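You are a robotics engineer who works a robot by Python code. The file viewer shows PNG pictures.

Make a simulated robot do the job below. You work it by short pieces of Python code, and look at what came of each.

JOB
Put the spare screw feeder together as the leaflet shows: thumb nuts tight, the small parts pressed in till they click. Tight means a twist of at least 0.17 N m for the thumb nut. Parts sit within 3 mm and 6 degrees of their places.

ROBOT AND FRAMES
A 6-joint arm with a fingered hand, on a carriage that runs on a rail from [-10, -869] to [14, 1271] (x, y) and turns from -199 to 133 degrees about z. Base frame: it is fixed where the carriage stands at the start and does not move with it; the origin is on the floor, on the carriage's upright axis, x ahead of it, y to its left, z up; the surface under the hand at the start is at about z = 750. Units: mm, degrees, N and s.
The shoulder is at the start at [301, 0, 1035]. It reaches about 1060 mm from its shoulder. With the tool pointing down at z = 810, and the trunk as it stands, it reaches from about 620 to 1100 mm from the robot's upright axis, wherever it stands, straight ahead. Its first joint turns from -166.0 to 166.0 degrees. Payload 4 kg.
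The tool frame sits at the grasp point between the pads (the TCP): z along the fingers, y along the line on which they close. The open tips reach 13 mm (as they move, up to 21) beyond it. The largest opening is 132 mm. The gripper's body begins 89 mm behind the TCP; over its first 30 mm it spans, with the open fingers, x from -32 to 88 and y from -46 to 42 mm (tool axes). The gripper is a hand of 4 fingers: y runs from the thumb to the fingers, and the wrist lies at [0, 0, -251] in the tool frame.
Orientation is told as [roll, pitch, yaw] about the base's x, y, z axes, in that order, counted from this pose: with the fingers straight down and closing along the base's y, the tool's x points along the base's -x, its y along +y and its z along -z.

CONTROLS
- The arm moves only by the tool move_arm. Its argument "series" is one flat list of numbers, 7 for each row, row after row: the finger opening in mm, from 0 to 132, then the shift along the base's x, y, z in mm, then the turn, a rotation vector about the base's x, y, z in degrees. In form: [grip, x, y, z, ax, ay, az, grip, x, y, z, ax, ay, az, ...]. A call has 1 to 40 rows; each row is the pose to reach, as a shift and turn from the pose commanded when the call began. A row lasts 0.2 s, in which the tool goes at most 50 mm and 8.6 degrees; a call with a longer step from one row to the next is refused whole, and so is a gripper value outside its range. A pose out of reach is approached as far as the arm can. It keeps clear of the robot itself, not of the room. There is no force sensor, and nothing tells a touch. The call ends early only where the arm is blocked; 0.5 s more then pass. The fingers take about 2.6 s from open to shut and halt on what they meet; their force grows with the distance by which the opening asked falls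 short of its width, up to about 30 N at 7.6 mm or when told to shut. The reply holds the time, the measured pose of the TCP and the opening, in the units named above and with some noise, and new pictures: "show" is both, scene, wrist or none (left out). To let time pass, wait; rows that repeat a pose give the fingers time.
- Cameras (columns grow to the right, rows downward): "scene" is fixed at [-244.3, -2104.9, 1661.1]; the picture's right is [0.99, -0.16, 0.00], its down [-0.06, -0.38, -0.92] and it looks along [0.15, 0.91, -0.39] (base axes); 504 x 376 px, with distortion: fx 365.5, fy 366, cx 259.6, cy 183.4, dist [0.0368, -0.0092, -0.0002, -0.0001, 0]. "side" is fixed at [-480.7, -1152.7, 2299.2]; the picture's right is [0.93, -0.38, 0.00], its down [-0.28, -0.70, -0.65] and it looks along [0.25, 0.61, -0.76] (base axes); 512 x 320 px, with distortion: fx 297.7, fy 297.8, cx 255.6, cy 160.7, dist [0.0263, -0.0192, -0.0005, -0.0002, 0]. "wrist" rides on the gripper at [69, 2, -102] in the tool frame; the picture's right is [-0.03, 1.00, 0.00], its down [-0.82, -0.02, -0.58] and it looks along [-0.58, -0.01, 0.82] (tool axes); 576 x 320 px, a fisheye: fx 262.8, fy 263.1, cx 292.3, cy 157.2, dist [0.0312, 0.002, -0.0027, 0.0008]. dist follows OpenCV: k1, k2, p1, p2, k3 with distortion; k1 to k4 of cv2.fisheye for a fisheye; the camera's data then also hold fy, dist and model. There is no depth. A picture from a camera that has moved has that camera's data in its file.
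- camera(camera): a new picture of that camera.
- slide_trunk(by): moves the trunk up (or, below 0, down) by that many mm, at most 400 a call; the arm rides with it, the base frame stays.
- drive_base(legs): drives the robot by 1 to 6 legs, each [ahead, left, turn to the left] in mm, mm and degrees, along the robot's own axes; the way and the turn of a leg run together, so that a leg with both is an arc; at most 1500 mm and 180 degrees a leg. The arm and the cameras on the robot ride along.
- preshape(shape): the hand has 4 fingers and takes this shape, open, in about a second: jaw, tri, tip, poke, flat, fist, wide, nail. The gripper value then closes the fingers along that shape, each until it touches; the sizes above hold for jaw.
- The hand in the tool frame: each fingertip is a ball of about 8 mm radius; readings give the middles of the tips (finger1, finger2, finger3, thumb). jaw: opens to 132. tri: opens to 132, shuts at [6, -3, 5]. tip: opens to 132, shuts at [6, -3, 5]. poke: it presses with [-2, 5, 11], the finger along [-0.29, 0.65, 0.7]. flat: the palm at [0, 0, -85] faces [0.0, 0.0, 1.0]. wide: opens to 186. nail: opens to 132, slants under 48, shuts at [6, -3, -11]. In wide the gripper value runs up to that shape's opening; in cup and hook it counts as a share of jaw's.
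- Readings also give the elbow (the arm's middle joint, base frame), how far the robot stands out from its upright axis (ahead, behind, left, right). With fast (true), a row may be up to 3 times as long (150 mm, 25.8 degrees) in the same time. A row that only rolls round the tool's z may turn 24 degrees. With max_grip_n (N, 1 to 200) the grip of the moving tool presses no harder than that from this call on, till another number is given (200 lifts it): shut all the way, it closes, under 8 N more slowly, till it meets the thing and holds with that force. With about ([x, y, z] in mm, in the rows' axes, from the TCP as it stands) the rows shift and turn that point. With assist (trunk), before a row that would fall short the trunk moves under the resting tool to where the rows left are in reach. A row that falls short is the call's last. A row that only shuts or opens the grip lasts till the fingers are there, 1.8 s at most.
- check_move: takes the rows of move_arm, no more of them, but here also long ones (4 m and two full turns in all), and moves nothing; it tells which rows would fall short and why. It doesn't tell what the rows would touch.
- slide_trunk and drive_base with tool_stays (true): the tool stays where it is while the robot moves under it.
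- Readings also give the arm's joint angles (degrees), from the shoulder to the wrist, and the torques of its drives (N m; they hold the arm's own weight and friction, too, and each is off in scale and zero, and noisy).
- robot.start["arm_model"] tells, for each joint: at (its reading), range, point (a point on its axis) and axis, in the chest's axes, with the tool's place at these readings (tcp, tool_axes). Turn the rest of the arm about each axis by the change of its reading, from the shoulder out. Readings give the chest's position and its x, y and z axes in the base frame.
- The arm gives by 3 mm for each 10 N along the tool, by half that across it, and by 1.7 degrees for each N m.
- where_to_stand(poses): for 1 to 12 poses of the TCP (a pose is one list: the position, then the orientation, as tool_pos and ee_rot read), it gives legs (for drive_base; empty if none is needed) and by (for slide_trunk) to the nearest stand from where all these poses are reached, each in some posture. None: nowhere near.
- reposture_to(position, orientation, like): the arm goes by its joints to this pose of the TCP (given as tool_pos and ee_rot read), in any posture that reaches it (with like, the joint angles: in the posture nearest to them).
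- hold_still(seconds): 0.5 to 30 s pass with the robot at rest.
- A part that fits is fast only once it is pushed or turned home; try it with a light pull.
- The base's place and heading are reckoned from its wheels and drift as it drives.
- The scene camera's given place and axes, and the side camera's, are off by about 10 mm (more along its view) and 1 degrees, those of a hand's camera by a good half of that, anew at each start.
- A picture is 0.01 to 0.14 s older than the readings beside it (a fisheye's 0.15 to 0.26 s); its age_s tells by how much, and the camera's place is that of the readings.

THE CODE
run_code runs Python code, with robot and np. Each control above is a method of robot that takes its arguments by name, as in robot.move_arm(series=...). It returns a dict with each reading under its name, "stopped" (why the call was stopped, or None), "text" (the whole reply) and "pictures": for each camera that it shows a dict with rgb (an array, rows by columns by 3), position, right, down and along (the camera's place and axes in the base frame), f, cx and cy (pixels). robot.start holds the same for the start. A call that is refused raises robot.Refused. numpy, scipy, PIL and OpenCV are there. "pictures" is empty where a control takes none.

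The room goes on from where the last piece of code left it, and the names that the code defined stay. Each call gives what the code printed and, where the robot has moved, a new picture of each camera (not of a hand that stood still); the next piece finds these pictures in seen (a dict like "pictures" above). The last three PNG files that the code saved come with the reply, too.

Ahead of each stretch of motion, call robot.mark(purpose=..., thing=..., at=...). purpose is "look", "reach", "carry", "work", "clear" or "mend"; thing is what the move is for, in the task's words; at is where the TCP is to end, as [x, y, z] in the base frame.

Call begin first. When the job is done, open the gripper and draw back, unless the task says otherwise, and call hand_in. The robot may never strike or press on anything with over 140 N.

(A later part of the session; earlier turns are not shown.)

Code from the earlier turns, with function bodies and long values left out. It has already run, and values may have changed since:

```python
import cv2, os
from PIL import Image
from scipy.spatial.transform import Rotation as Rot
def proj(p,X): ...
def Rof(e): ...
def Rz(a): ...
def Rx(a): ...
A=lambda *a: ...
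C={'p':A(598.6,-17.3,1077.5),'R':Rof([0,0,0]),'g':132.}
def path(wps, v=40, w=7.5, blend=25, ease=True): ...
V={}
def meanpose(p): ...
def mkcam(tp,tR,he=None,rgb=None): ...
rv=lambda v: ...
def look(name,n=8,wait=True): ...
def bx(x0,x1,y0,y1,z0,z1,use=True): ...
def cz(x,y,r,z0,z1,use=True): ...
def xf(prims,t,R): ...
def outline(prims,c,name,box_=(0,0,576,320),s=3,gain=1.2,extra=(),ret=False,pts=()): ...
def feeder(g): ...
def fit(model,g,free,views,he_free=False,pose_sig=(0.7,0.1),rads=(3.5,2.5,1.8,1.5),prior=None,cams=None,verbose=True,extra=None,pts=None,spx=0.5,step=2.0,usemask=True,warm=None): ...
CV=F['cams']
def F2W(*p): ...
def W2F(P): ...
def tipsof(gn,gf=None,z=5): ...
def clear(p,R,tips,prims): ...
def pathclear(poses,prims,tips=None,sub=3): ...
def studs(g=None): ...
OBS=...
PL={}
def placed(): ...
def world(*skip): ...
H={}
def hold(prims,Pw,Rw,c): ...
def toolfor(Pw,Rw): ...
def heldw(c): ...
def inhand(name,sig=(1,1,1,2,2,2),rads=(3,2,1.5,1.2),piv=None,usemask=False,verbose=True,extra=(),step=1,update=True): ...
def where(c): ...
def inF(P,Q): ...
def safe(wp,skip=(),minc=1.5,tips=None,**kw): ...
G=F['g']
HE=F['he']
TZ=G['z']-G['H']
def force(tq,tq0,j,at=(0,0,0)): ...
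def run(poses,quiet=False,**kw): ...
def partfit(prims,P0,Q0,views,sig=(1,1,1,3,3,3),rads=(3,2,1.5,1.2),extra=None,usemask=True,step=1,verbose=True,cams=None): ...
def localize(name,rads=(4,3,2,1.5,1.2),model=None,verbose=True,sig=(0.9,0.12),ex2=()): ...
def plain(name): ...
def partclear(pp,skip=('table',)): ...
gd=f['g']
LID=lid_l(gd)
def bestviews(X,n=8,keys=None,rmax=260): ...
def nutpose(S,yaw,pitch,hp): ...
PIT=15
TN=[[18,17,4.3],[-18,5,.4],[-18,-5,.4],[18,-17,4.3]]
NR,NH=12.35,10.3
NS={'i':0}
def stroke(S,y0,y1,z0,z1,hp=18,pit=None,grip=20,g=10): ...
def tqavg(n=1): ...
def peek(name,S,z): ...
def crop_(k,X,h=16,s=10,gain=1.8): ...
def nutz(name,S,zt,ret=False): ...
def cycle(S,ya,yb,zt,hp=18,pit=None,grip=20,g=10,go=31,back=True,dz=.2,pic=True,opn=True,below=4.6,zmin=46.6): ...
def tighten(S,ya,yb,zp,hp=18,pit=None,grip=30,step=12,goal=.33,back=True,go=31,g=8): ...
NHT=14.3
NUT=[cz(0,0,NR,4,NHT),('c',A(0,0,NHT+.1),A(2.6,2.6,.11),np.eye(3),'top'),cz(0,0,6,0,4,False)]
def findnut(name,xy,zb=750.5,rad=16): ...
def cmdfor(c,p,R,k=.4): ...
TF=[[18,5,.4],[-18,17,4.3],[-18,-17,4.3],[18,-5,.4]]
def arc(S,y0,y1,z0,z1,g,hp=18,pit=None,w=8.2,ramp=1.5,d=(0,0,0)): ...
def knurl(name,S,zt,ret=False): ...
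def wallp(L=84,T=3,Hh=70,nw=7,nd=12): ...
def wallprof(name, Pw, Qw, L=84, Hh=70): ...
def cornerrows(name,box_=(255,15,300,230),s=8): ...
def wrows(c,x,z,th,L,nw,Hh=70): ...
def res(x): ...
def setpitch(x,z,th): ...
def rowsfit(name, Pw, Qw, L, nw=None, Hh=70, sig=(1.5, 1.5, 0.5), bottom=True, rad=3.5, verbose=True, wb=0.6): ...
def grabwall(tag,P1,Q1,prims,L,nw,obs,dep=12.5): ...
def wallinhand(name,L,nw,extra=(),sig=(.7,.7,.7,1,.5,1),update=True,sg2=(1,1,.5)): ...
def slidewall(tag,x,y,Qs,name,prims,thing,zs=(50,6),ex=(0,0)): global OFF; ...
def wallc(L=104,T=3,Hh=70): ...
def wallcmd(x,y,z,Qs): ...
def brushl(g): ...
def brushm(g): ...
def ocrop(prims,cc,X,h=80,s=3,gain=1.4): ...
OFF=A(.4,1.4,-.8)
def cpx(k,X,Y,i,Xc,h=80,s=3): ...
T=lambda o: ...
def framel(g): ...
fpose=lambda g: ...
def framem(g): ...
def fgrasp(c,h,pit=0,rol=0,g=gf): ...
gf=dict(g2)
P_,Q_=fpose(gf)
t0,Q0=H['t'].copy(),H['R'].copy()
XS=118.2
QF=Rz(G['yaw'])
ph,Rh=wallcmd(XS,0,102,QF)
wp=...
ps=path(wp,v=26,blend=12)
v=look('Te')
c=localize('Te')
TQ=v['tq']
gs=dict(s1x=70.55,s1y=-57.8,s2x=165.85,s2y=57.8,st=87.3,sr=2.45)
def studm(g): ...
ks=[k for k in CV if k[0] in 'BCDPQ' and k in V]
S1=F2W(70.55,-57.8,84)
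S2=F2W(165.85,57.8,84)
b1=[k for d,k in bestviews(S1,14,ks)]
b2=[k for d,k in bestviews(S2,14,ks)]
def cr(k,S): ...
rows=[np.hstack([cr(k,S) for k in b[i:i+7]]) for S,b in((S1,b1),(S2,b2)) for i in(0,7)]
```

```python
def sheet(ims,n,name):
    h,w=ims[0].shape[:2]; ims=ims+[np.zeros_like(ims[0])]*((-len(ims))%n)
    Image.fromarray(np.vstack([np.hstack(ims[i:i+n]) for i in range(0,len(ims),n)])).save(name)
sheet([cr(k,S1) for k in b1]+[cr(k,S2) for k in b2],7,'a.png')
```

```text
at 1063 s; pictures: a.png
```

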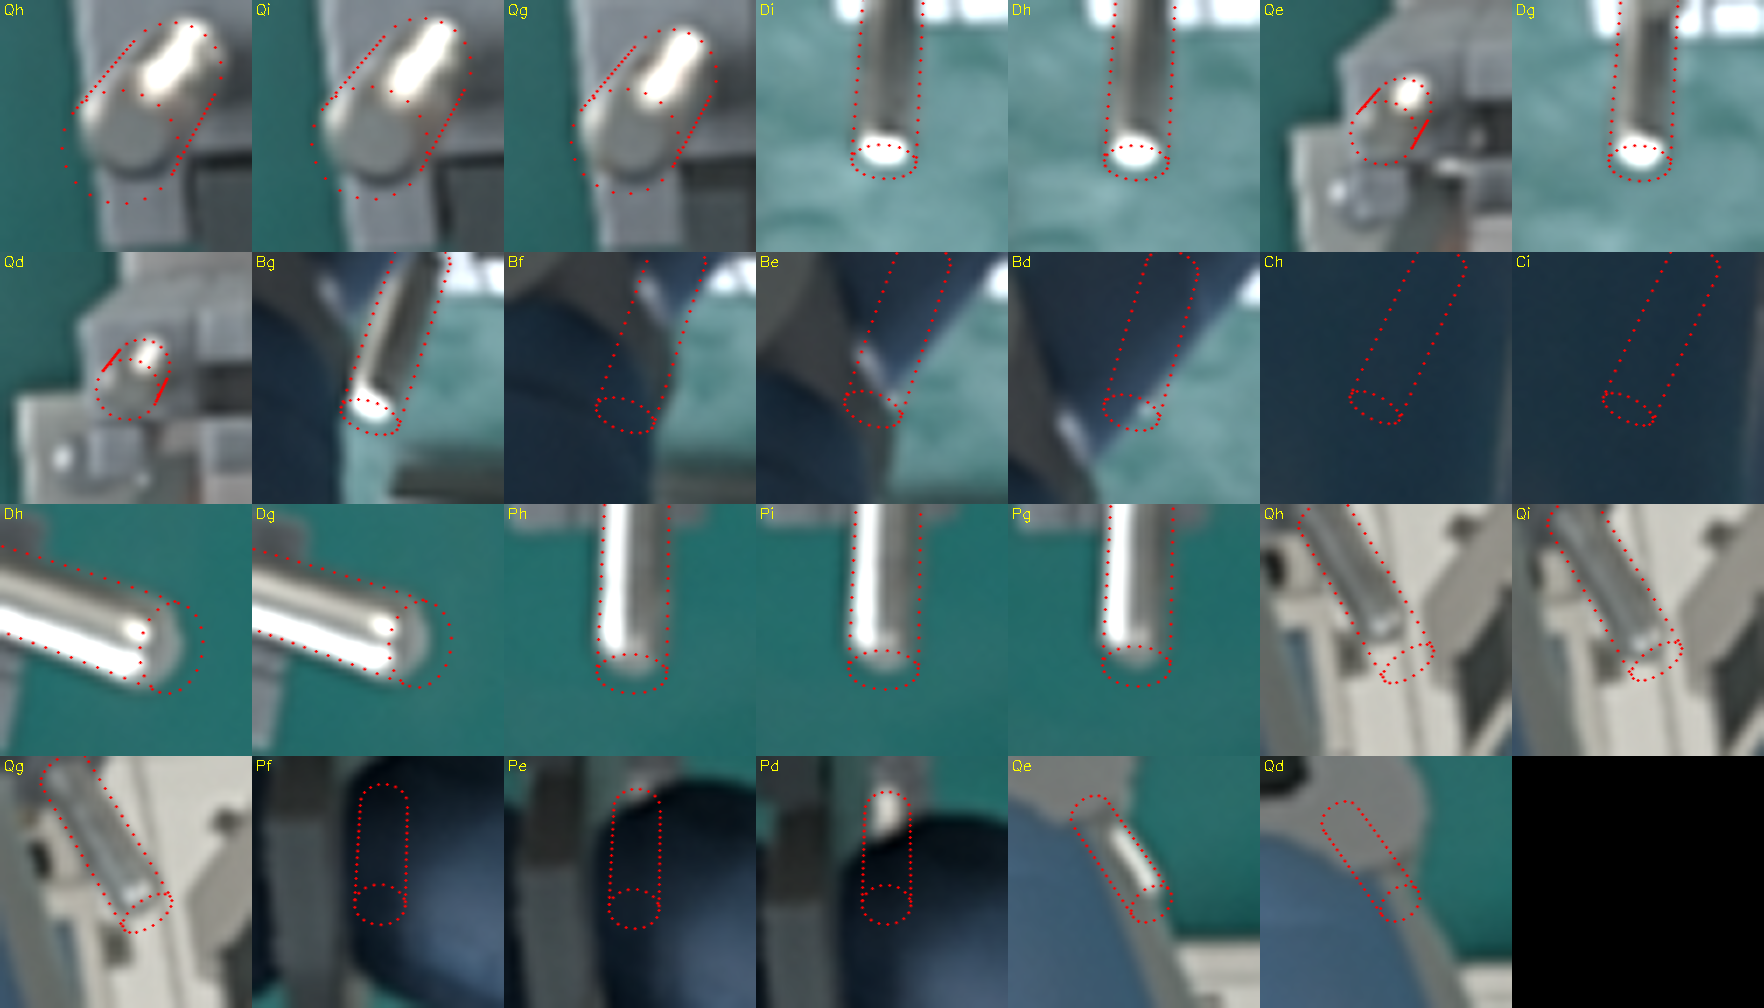

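```python
print(gd); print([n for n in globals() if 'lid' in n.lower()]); print(LID)
print([(k,np.round(c_,1),np.round(h,1)) for k,c_,h,Q,u in OBS['holders']])
print({k:[(kk,np.round(W2F(c_),1),np.round(h,1),u) for kk,c_,h,Q,u in PL[k]] for k in ['rail','wA','wB']})
c=CV['Te']; Image.fromarray(np.vstack([outline(OBS['blocks']+OBS['lid'],CV[k],'',(150,170,430,310),6,1.2,ret=True) for k in('Ta','Te')])).save('a.png')
```

```text
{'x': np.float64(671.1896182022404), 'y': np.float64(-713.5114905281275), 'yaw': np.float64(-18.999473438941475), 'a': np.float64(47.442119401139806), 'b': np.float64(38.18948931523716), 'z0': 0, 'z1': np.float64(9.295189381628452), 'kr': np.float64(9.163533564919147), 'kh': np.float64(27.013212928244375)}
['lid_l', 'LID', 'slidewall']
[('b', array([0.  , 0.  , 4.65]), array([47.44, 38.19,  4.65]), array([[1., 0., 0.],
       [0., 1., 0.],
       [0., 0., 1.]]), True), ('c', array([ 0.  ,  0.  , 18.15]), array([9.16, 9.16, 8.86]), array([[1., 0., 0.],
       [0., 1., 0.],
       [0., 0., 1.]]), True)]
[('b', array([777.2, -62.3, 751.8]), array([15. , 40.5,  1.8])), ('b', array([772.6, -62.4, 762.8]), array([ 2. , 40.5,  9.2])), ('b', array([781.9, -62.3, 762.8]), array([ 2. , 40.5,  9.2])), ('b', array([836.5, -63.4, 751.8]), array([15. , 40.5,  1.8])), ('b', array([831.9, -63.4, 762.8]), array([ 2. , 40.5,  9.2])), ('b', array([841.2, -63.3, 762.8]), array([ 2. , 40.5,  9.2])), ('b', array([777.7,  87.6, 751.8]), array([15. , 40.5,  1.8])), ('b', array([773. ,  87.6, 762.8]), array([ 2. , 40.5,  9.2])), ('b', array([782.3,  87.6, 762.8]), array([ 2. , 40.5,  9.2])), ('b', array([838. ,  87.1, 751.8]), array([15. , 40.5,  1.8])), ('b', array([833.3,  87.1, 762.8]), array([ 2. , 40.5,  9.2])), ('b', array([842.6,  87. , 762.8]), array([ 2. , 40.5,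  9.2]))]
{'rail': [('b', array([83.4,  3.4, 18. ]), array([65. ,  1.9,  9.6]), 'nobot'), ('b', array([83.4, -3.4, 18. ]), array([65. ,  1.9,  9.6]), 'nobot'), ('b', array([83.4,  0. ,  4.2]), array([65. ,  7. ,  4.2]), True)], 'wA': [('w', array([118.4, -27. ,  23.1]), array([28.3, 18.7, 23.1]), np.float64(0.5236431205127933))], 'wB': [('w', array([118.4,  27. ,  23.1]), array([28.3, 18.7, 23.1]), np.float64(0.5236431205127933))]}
at 1063 s; pictures: a.png
```

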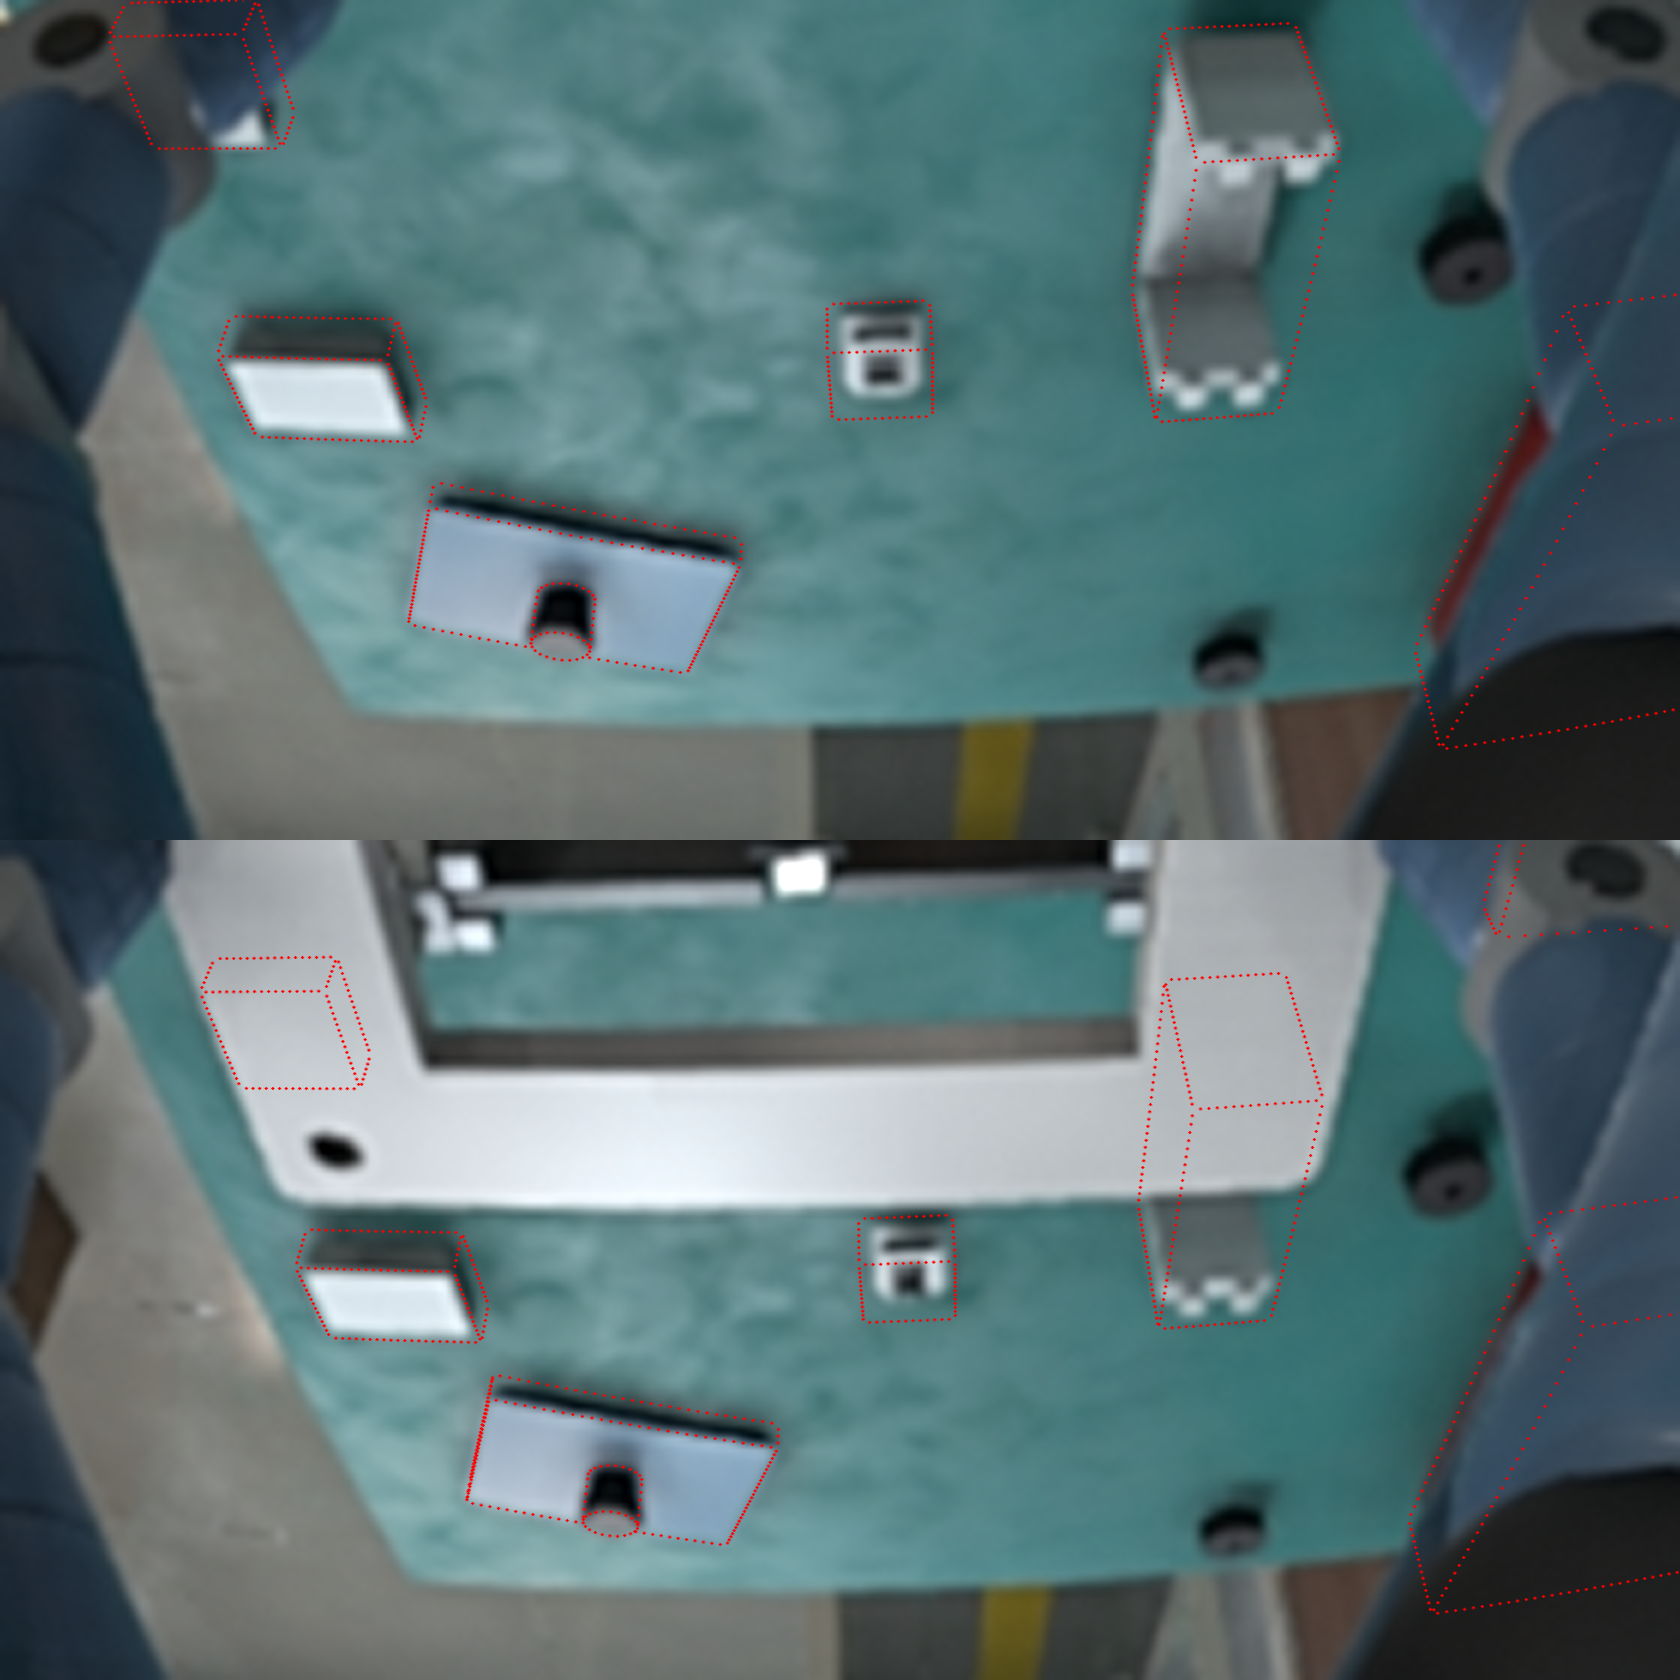

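```python
BC=F2W(118.3,0,61.5); br0=PL['brush']; wr0=PL['wallR']
def land(g):
    Q=rv([g['bax'],g['bay'],g['baz']]); t=A(g['bx'],g['by'],g['bz'])
    P=[(k,BC+t+Q@(c_-BC),h,Q@Q_2,u) for k,c_,h,Q_2,u in br0]
    P+=xf(LID,A(g['lx'],g['ly'],TZ+.3),Rz(g['la']))
    P+=xf([bx(-g['wa'],g['wa'],-g['wb'],g['wb'],0,g['wh'])],A(g['wx'],g['wy'],TZ+.3),Rz(g['wt']))
    P+=xf(PL['rail'],A(g['rx_'],g['ry_'],0),np.eye(3))
    return feeder(G)+P
gl=dict(bx=0,by=0,bz=0,bax=0,bay=0,baz=0,lx=gd['x'],ly=gd['y'],la=gd['yaw'],wx=622,wy=-604,wa=22,wb=16,wh=12,wt=0,rx_=0,ry_=0)
occ=lambda k:[(kk,c_,h+1.0,Q,False) for kk,c_,h,Q,u in ([p for p in heldw(CV[k]) if p[0]=='b'] if k!='Ta' else [])]+[(kk,c_,h+.3,Q,False) for n in PL if n not in('brush','rail') for kk,c_,h,Q,u in PL[n]]+studs()
f=fit(land,gl,list(gl),['Ta','Te'],rads=(3,2,1.5,1.2),step=1,extra=occ,pose_sig=(.9,.12),prior=dict(bx=1,by=1,bz=1,bax=1,bay=3,baz=1,rx_=1,ry_=1))
gl=f['g']; c=f['cams']['Te']; print('vs feeder-only',c['tp']-CV['Te']['tp'],Rot.from_matrix(c['tR']@CV['Te']['tR'].T).as_rotvec(degrees=True)); CV['Te']=c
def holes(c):
    P,Q=where(c); return [ (W2F(P+Q@A(s*gf['hx'],s*gf['hy'],0))-A(XS+s*47.65,s*57.8,86.3)).round(2) for s in(1,-1)]
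print(inF(*where(c)),holes(c))
def darkc(c,uv,h=9):
    u,w=np.round(uv).astype(int); im=np.asarray(c['rgb'],float).mean(2)[max(w-h,0):w+h+1,u-h:u+h+1]; yy,xx=np.mgrid[max(w-h,0):w+h+1,u-h:u+h+1]
    bg=np.percentile(im,75); wt=np.clip((bg-im)/(bg*.35),0,1)*(np.hypot(xx-uv[0],yy-uv[1])<h); wt[wt<.15]=0
    return A((wt*xx).sum()/wt.sum(),(wt*yy).sum()/wt.sum()),wt.sum()
P,Q=where(c)
for s in(1,-1):
    uv=proj(c,P+Q@A(s*gf['hx'],s*gf['hy'],gf['t'])); print(uv,darkc(c,uv,9 if s>0 else 7))
```

```text
bx=-0.20(0.11) by=-0.23(0.18) bz=-0.25(0.47) bax=-0.08(0.41) bay=3.04(0.46) baz=-0.11(0.10) lx=671.40(0.49) ly=-712.20(0.91) la=-19.14(0.46) wx=620.75(0.66) wy=-605.52(1.39) wa=22.53(0.30) wb=15.43(0.34) wh=12.01(0.93) wt=-1.39(1.06) rx_=0.43(0.13) ry_=-0.44(0.13)
   Ta 984 med 0.21 [-0.37 -0.07  0.42 -0.02 -0.   -0.03]
   Te 815 med 0.24 [-0.64  0.    0.43 -0.   -0.    0.01]
vs feeder-only [-0.31 -0.07 -0.05] [-0.01 -0.01  0.02]
(array([117.78,   0.7 , 102.4 ]), array([-0.28, -0.36, -0.02])) [array([-0.36,  0.53, 16.12]), array([-0.47,  0.87, 16.09])]
[386.18  14.6 ] (array([386.15,  15.33]), np.float64(186.6908077994429))
[205.59 221.43] (array([205.29, 221.45]), np.float64(56.640389489128985))
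at 1063 s; pictures: none, as the robot has not moved
```

```python
def frameloc(name):
    v=look(name); c=CV[name]=mkcam(*meanpose(v),HE,v['rgb']); inhand(name,sig=(1,1,1,1,1,1),verbose=False)
    f=fit(land,gl,[],[name],rads=(3,2,1.5,1.2),step=1,extra=occ,pose_sig=(.9,.12),verbose=False); c=CV[name]=f['cams'][name]
    print(name,'tool-cmd',c['tp']-v['cp'],'in hand',H['t'],'\n frame',inF(*where(c)),'holes',holes(c),'force',force(v['tq'],TQ,v['j']))
    P,Q=where(c); ims=[]
    for s in(1,-1):
        X=P+Q@A(s*gf['hx'],s*gf['hy'],gf['t']); ims.append(crop_(name,X,h=14,s=16,gain=1.4))
        u,w=np.round(proj(c,X)).astype(int); u=int(np.clip(u,14,562)); w=int(np.clip(w,14,306))
        ims.append(outline(studm(dict(gs,st=86.3)),c,'',(u-14,w-14,u+14,w+14),16,1.4,ret=True))
    Image.fromarray(np.hstack(ims)).save('a.png'); return v,c
pc,Rc=cmdfor(CV['Te'],*toolfor(F2W(XS+.08,.12,88.3),QF),.5)
r=run(path([(pc,Rc,100)],v=7)); v,c=frameloc('Tf')
```

```text
t 1064.2 pos [764.5, -295.4, 906.6] rot [-0.6, 0.6, -91.3] grip 107.9 stop None | cmd [ 763.5 -297.4  907.3] [ -0.7   0.4 -90.8]
Tf tool-cmd [ 0.28  1.29 -0.3 ] in hand [-2.06 -1.15  8.07] 
 frame (array([118.21,  -0.18,  88.82]), array([ 0.46,  0.06, -0.02])) holes [array([ 0.07, -0.35,  2.94]), array([-0.05, -0.01,  2.1 ])] force [-0.25 -0.08  0.04]
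at 1065 s; pictures: scene, wrist, side, a.png
```

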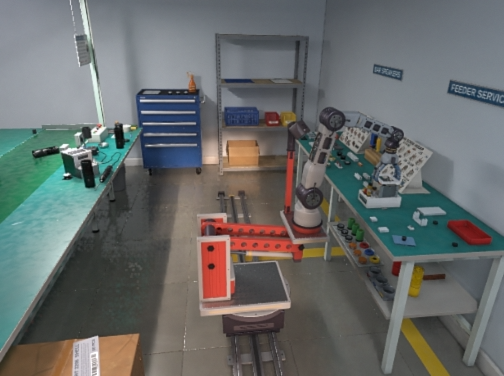

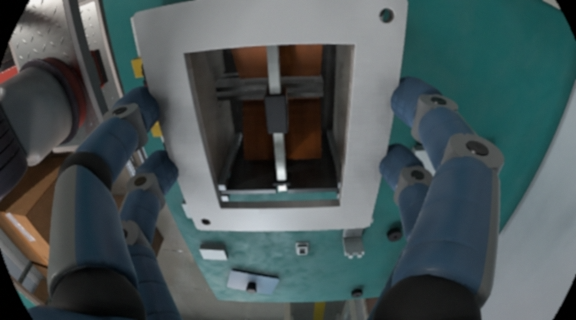

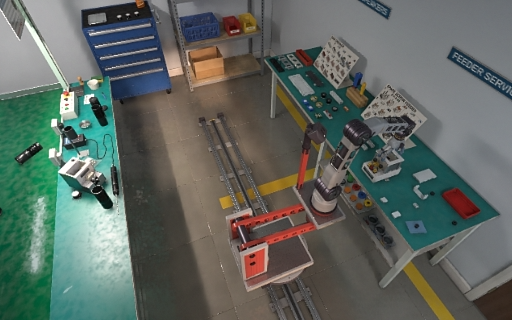

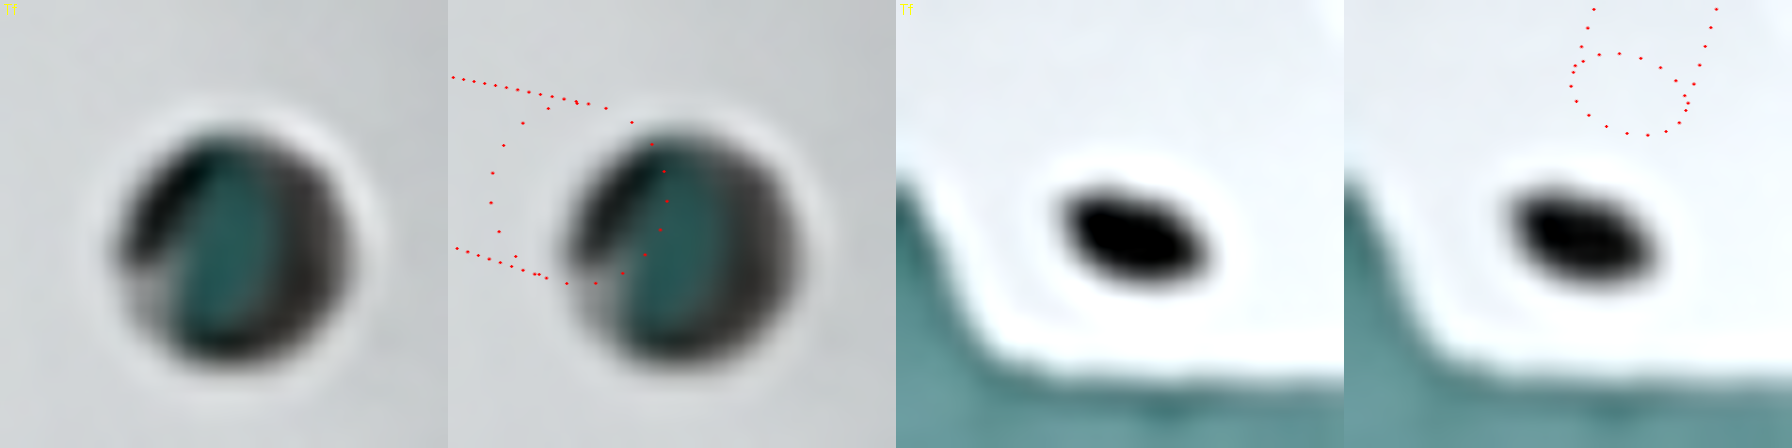

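```python
r=run(path([(C['p']+A(0,0,-5),Rx(-.15)@C['R'],100)],v=2.5)); v,c=frameloc('Tg')
```

```text
t 1065.9 pos [764.7, -295.5, 902.2] rot [-0.6, 0.0, -91.2] grip 107.6 stop None | cmd [ 763.5 -297.4  902.3] [ -0.7   0.2 -90.8]
Tg tool-cmd [-0.11  1.46 -0.81] in hand [-2.12 -1.2   8.26] 
 frame (array([117.76,  -0.14,  83.14]), array([ 0.06, -0.02,  0.12])) holes [array([-0.52, -0.19, -3.09]), array([-0.36, -0.08, -3.23])] force [-0.02  0.57 -0.62]
at 1066 s; pictures: scene, wrist, side, a.png
```

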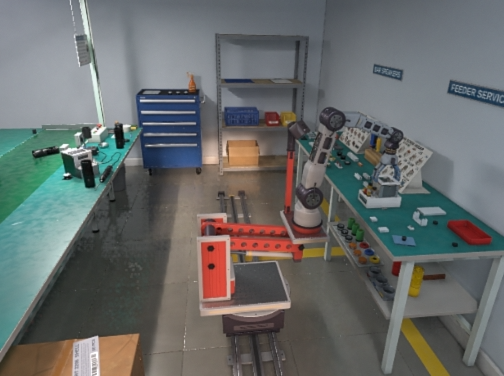

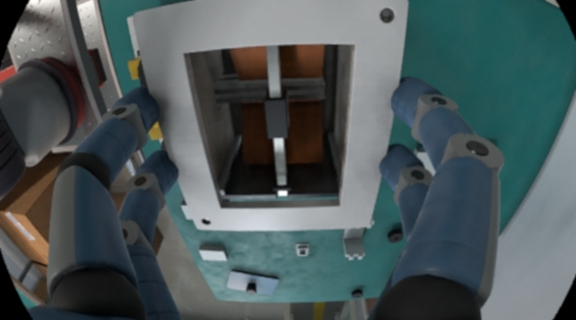

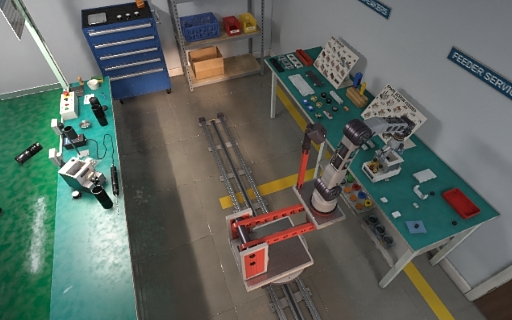

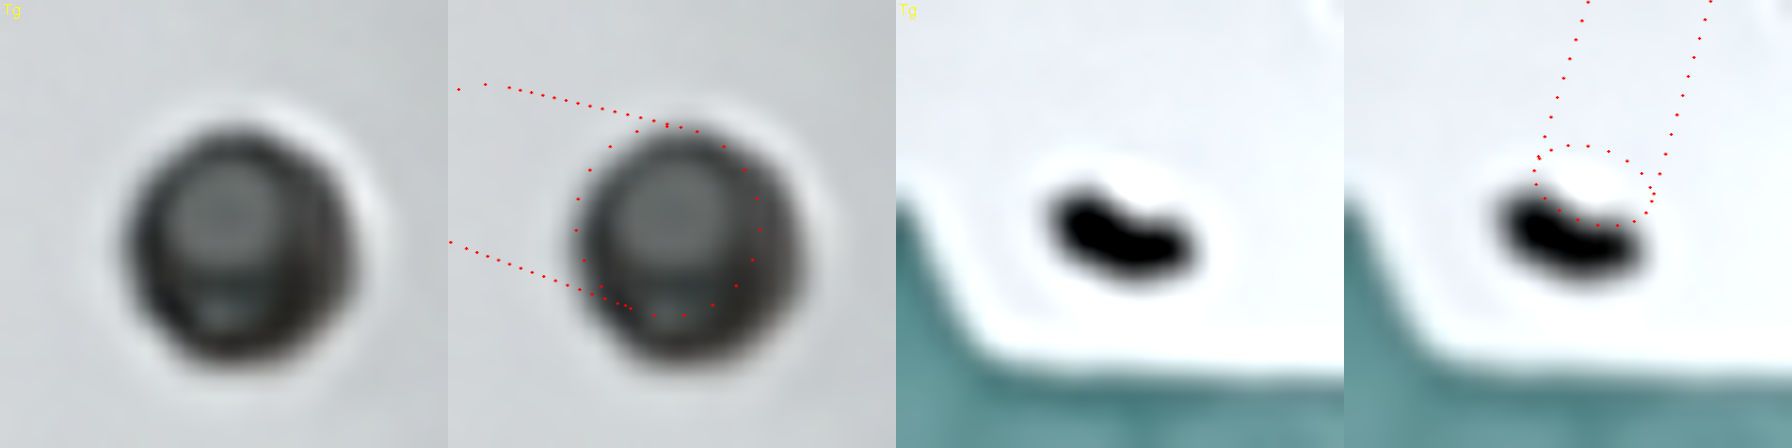

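```python
ps=path([(C['p']+A(0.2,0,-13.3),None,100)],v=4.5)
print(pathclear([(p+OFF,R,g) for p,R,g in ps],world(),tipsof(106)), pathclear([(p+OFF,R,g) for p,R,g in ps],world(),tipsof(126)))
r=run(ps); v,c=frameloc('Th')
```

```text
(np.float64(5.2), 'row', 4, 'of', 5, 'prim', array([ 716., -297.,  880.]), 'hand', array([-18., -61.,   5.])) (np.float64(14.4), 'row', 4, 'of', 5, 'prim', array([ 690., -325.,  856.]), 'hand', array([-18., -71.,   5.]))
t 1067.6 pos [763.6, -295.7, 889.1] rot [-0.5, 0.1, -91.3] grip 107.6 stop None | cmd [ 763.7 -297.4  889. ] [ -0.7   0.2 -90.8]
Th tool-cmd [-0.22  1.48  0.24] in hand [-2.12 -1.16  8.17] 
 frame (array([117.91,  -0.13,  70.97]), array([ 0.12, -0.29,  0.1 ])) holes [array([ -0.36,  -0.2 , -14.96]), array([ -0.23,  -0.06, -15.69])] force [-0.2  -0.07  1.49]
at 1068 s; pictures: scene, wrist, side, a.png
```

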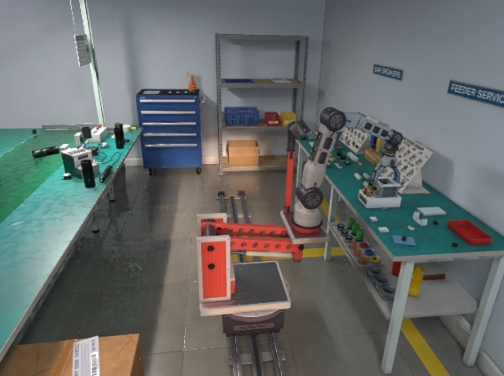

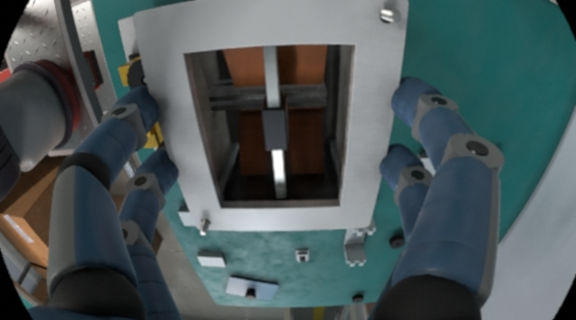

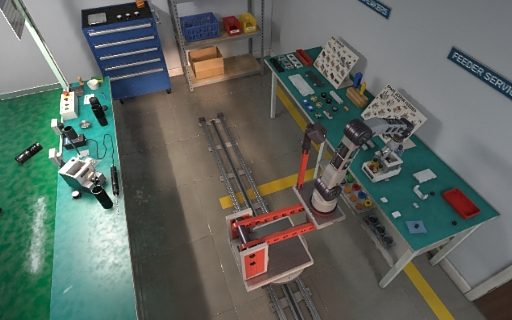

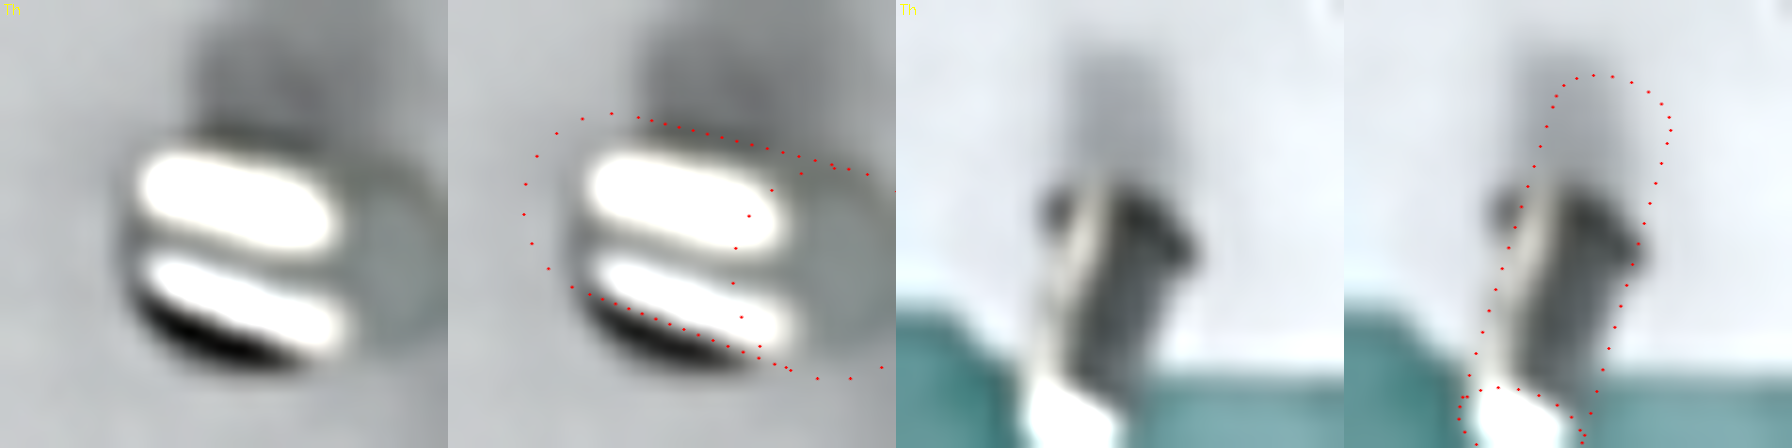

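```python
print(NUT,NR,NH,NHT,TN,TF); print(OBS['n2'],OBS['n3']); print([(np.round(W2F(c_),1),np.round(h,1)) for k in('nutA','nutB','guide','shim','green') for kk,c_,h,Q,u in PL[k]])
```

```text
[('c', array([0.  , 0.  , 9.15]), array([12.35, 12.35,  5.15]), array([[1., 0., 0.],
       [0., 1., 0.],
       [0., 0., 1.]]), True), ('c', array([ 0. ,  0. , 14.4]), array([2.6 , 2.6 , 0.11]), array([[1., 0., 0.],
       [0., 1., 0.],
       [0., 0., 1.]]), 'top'), ('c', array([0., 0., 2.]), array([6., 6., 2.]), array([[1., 0., 0.],
       [0., 1., 0.],
       [0., 0., 1.]]), False)] 12.35 10.3 14.3 [[18, 17, 4.3], [-18, 5, 0.4], [-18, -5, 0.4], [18, -17, 4.3]] [[18, 5, 0.4], [-18, 17, 4.3], [-18, -17, 4.3], [18, -5, 0.4]]
[('c', array([ 922.  , -572.  ,  757.25]), array([12.35, 12.35,  7.15]), array([[1., 0., 0.],
       [0., 1., 0.],
       [0., 0., 1.]]), True)] [('c', array([ 890.  , -776.5 ,  757.25]), array([12.35, 12.35,  7.15]), array([[1., 0., 0.],
       [0., 1., 0.],
       [0., 0., 1.]]), True)]
[(array([45.9, 28.1, 46.4]), array([12.4, 12.4,  5.1])), (array([45.9, 28.1, 39.2]), array([6., 6., 2.])), (array([ 45.9, -28.1,  46.4]), array([12.4, 12.4,  5.1])), (array([ 45.9, -28.1,  39.2]), array([6., 6., 2.])), (array([45.6, -0.3, 35.6]), array([11.1, 40. ,  1.6])), (array([ 45.6, -28.4,  37.2]), array([2.5, 2.5, 0.1])), (array([45.6, 27.8, 37.2]), array([2.5, 2.5, 0.1])), (array([26.4, -6.8, 39.6]), array([8.1, 4.5, 5.5])), (array([26.4,  6.2, 39.6]), array([8.1, 4.5, 5.5])), (array([45.9, -0. , 32. ]), array([11. , 40. ,  1.9])), (array([184.2,   0. ,   8. ]), array([10., 10.,  8.])), (array([184.2,   0. ,  16.9]), array([8.1, 8.1, 1. ]))]
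at 1068 s; pictures: none, as the robot has not moved
```

```python
N2=A(922,-572,750.4); N3=A(890,-776.5,750.4)
b2=[k for d,k in bestviews(N2+A(0,0,8),60)]; b3=[k for d,k in bestviews(N3+A(0,0,8),60)]
def dark(k,X): 
    u,w=np.round(proj(CV[k],X)).astype(int); q=np.asarray(CV[k]['rgb'])[w-2:w+3,u-2:u+3].reshape(-1,3).mean(0); return q[2]<q[0]*1.25
b2=[k for k in b2 if dark(k,N2+A(0,0,12))][:14]; b3=[k for k in b3 if dark(k,N3+A(0,0,12))][:14]
def cr2(k,X):
    im=ocrop(xf(NUT,X,np.eye(3)),CV[k],X+A(0,0,8),h=21,s=6,gain=1.6); cv2.putText(im,k,(3,14),0,.5,(255,255,0),1); return im
sheet([cr2(k,N2) for k in b2]+[cr2(k,N3) for k in b3],7,'a.png'); print(b2,b3)
```

```text
['Tc', 'Td', 'Tb', 'Y2a', 'Ta', 'Gd', 'Og', 'Th', 'Tg', 'Of', 'Tf', 'Wk', 'Cf', 'Ce'] ['Gb', 'Gc', 'Ga', 'Bc', 'Bb', 'Ba', 'Oa', 'Ro', 'Rp', 'Rn', 'Ra', 'Rm', 'Tb', 'Qh']
at 1068 s; pictures: a.png
```

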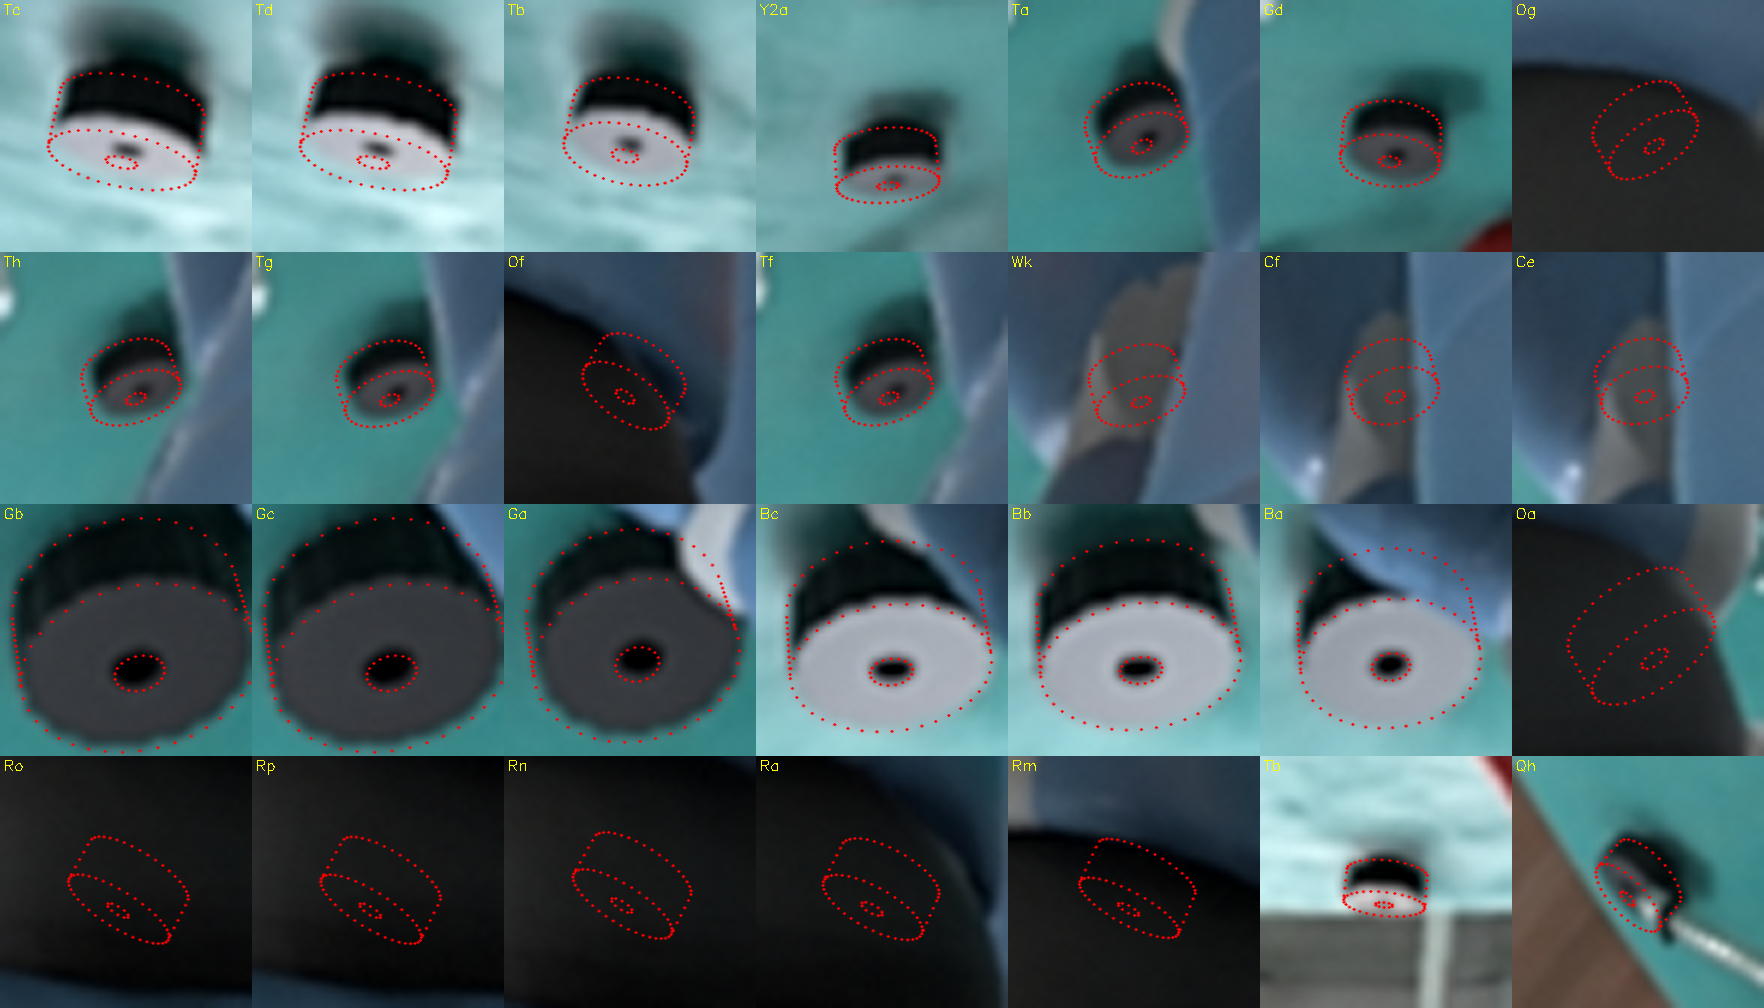

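```python
N2,_=partfit(NUT,N2+A(1.5,2,0),np.eye(3),['Tc','Tb','Y2a','Ta','Gd'],sig=(3,3,.5,.1,.1,.01),usemask=False,rads=(3,2,1.5))
N3,_=partfit(NUT,N3,np.eye(3),['Gb','Ga','Bb','Tb'],sig=(3,3,.5,.1,.1,.01),usemask=False,rads=(3,2,1.5)); print(N2,N3)
OBS['n2']=[cz(N2[0],N2[1],NR,TZ,TZ+NHT)]; OBS['n3']=[cz(N3[0],N3[1],NR,TZ,TZ+NHT)]
for N,nm in((N2,'n2'),(N3,'n3')):
    o=[]
    for yw in range(-180,81,20):
        p,R=nutpose(N+A(0,0,9.4),yw,-4,18); W_=[q for k,P in OBS.items() if k not in(nm,'table') for q in P]
        o.append((yw,round(float(min(clear(p,R,tipsof(34),W_)[0],clear(p,R,TN,W_)[0])))))
    print(nm,o)
outline(OBS['blocks'],CV['Tb'],'a.png',box_=(100,150,420,320),s=5); print(PIT,NS)
```

```text
tx=0.18(0.16) ty=-0.03(0.32) tz=-1.02(0.19) ax=-0.01(0.10) ay=0.01(0.10) az=0.00(0.01)
   Tc 80 med 0.42 
   Tb 79 med 0.34 
   Y2a 63 med 0.28 
   Ta 62 med 0.22 
   Gd 65 med 0.36 
tx=-0.30(0.10) ty=0.38(0.12) tz=-0.29(0.14) ax=-0.01(0.10) ay=-0.00(0.10) az=0.00(0.01)
   Gb 83 med 0.28 
   Ga 81 med 0.47 
   Bb 89 med 0.32 
   Tb 51 med 0.43 
[ 923.68 -570.03  749.38] [ 889.7  -776.12  750.11]
n2 [(-180, 11), (-160, -1), (-140, -8), (-120, -9), (-100, -6), (-80, -3), (-60, 6), (-40, 10), (-20, 6), (0, -3), (20, -6), (40, 5), (60, 0), (80, 1)]
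n3 [(-180, 56), (-160, 50), (-140, 35), (-120, 24), (-100, 20), (-80, 16), (-60, 10), (-40, 11), (-20, 19), (0, 31), (20, 19), (40, 11), (60, 10), (80, 16)]
15 {'i': 35}
at 1068 s; pictures: a.png
```

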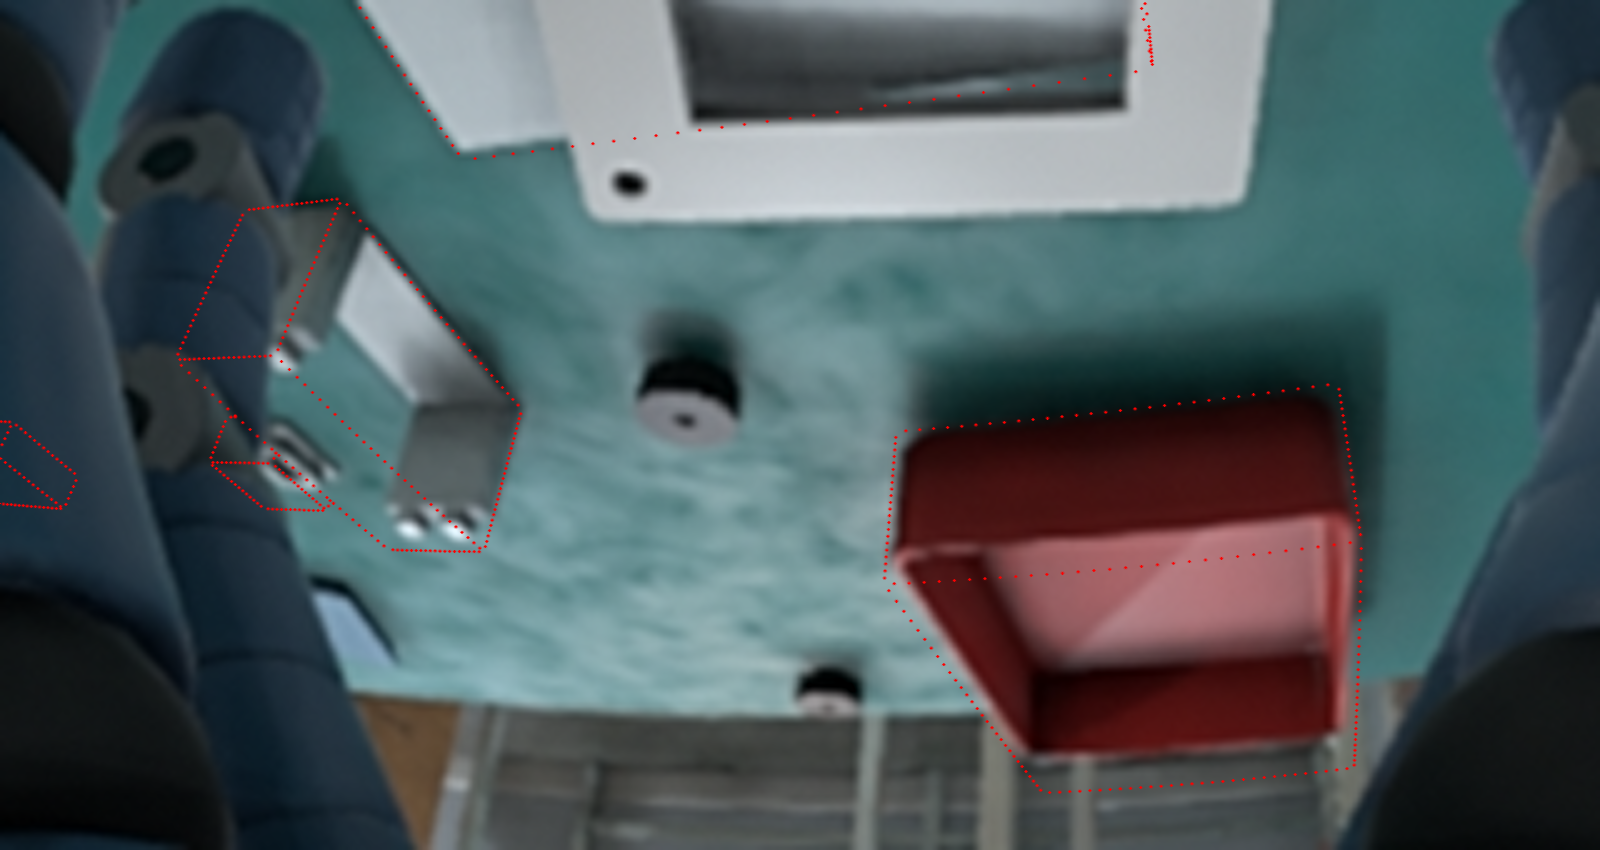

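```python
PIT=4
PL['frame']=xf(framel(gf),F2W(XS,0,70.1),QF); FRP=(F2W(XS,0,70.1),QF); H.clear()
robot.mark(purpose='clear',thing='top frame',at=list(C['p']+A(0,0,40)))
r=run([(C['p'].copy(),C['R'].copy(),124)])
N2[2]=750.4
pN,RN=nutpose(N2+A(0,0,9.4),-40,-PIT,18)
robot.mark(purpose='reach',thing='thumb nut',at=list(pN))
wp=[(C['p']+A(0,0,42),None,124),(A(850,-430,925),Rof([0,-2,-68]),80),(pN+A(-6,5,90),RN,38),(pN+A(0,0,48)-OFF,RN,34)]
r=safe(wp,v=34,blend=12,minc=3)
v,c=plain('Ma'); X=findnut('Ma',N2)
outline(xf(NUT,X,np.eye(3))+OBS['blocks'],c,'a.png',s=3)
```

```text
t 1069.4 pos [764.1, -295.0, 888.0] rot [-0.7, 0.0, -91.3] grip 125.3 stop None | cmd [ 763.7 -297.4  889. ] [ -0.7   0.2 -90.8]
clear (np.float64(4.5), 'row', 0, 'of', 15, 'prim', array([ 706., -297.,  886.]), 'hand', array([-18., -70.,   5.]))
t 1072.9 pos [938.0, -580.8, 813.4] rot [0.0, -4.1, -40.1] grip 30.8 stop None | cmd [ 936.8 -582.8  814.1] [  0.  -4. -40.]
tx=0.06(0.16) ty=0.16(0.20) tz=-0.03(0.54) ax=0.00(0.10) ay=-0.00(0.10) az=-0.00(0.01)
   Ma 88 med 0.23 
[ 923.21 -569.15  750.5 ] [ 923.27 -569.    750.47]
at 1073 s; pictures: scene, wrist, side, a.png
```

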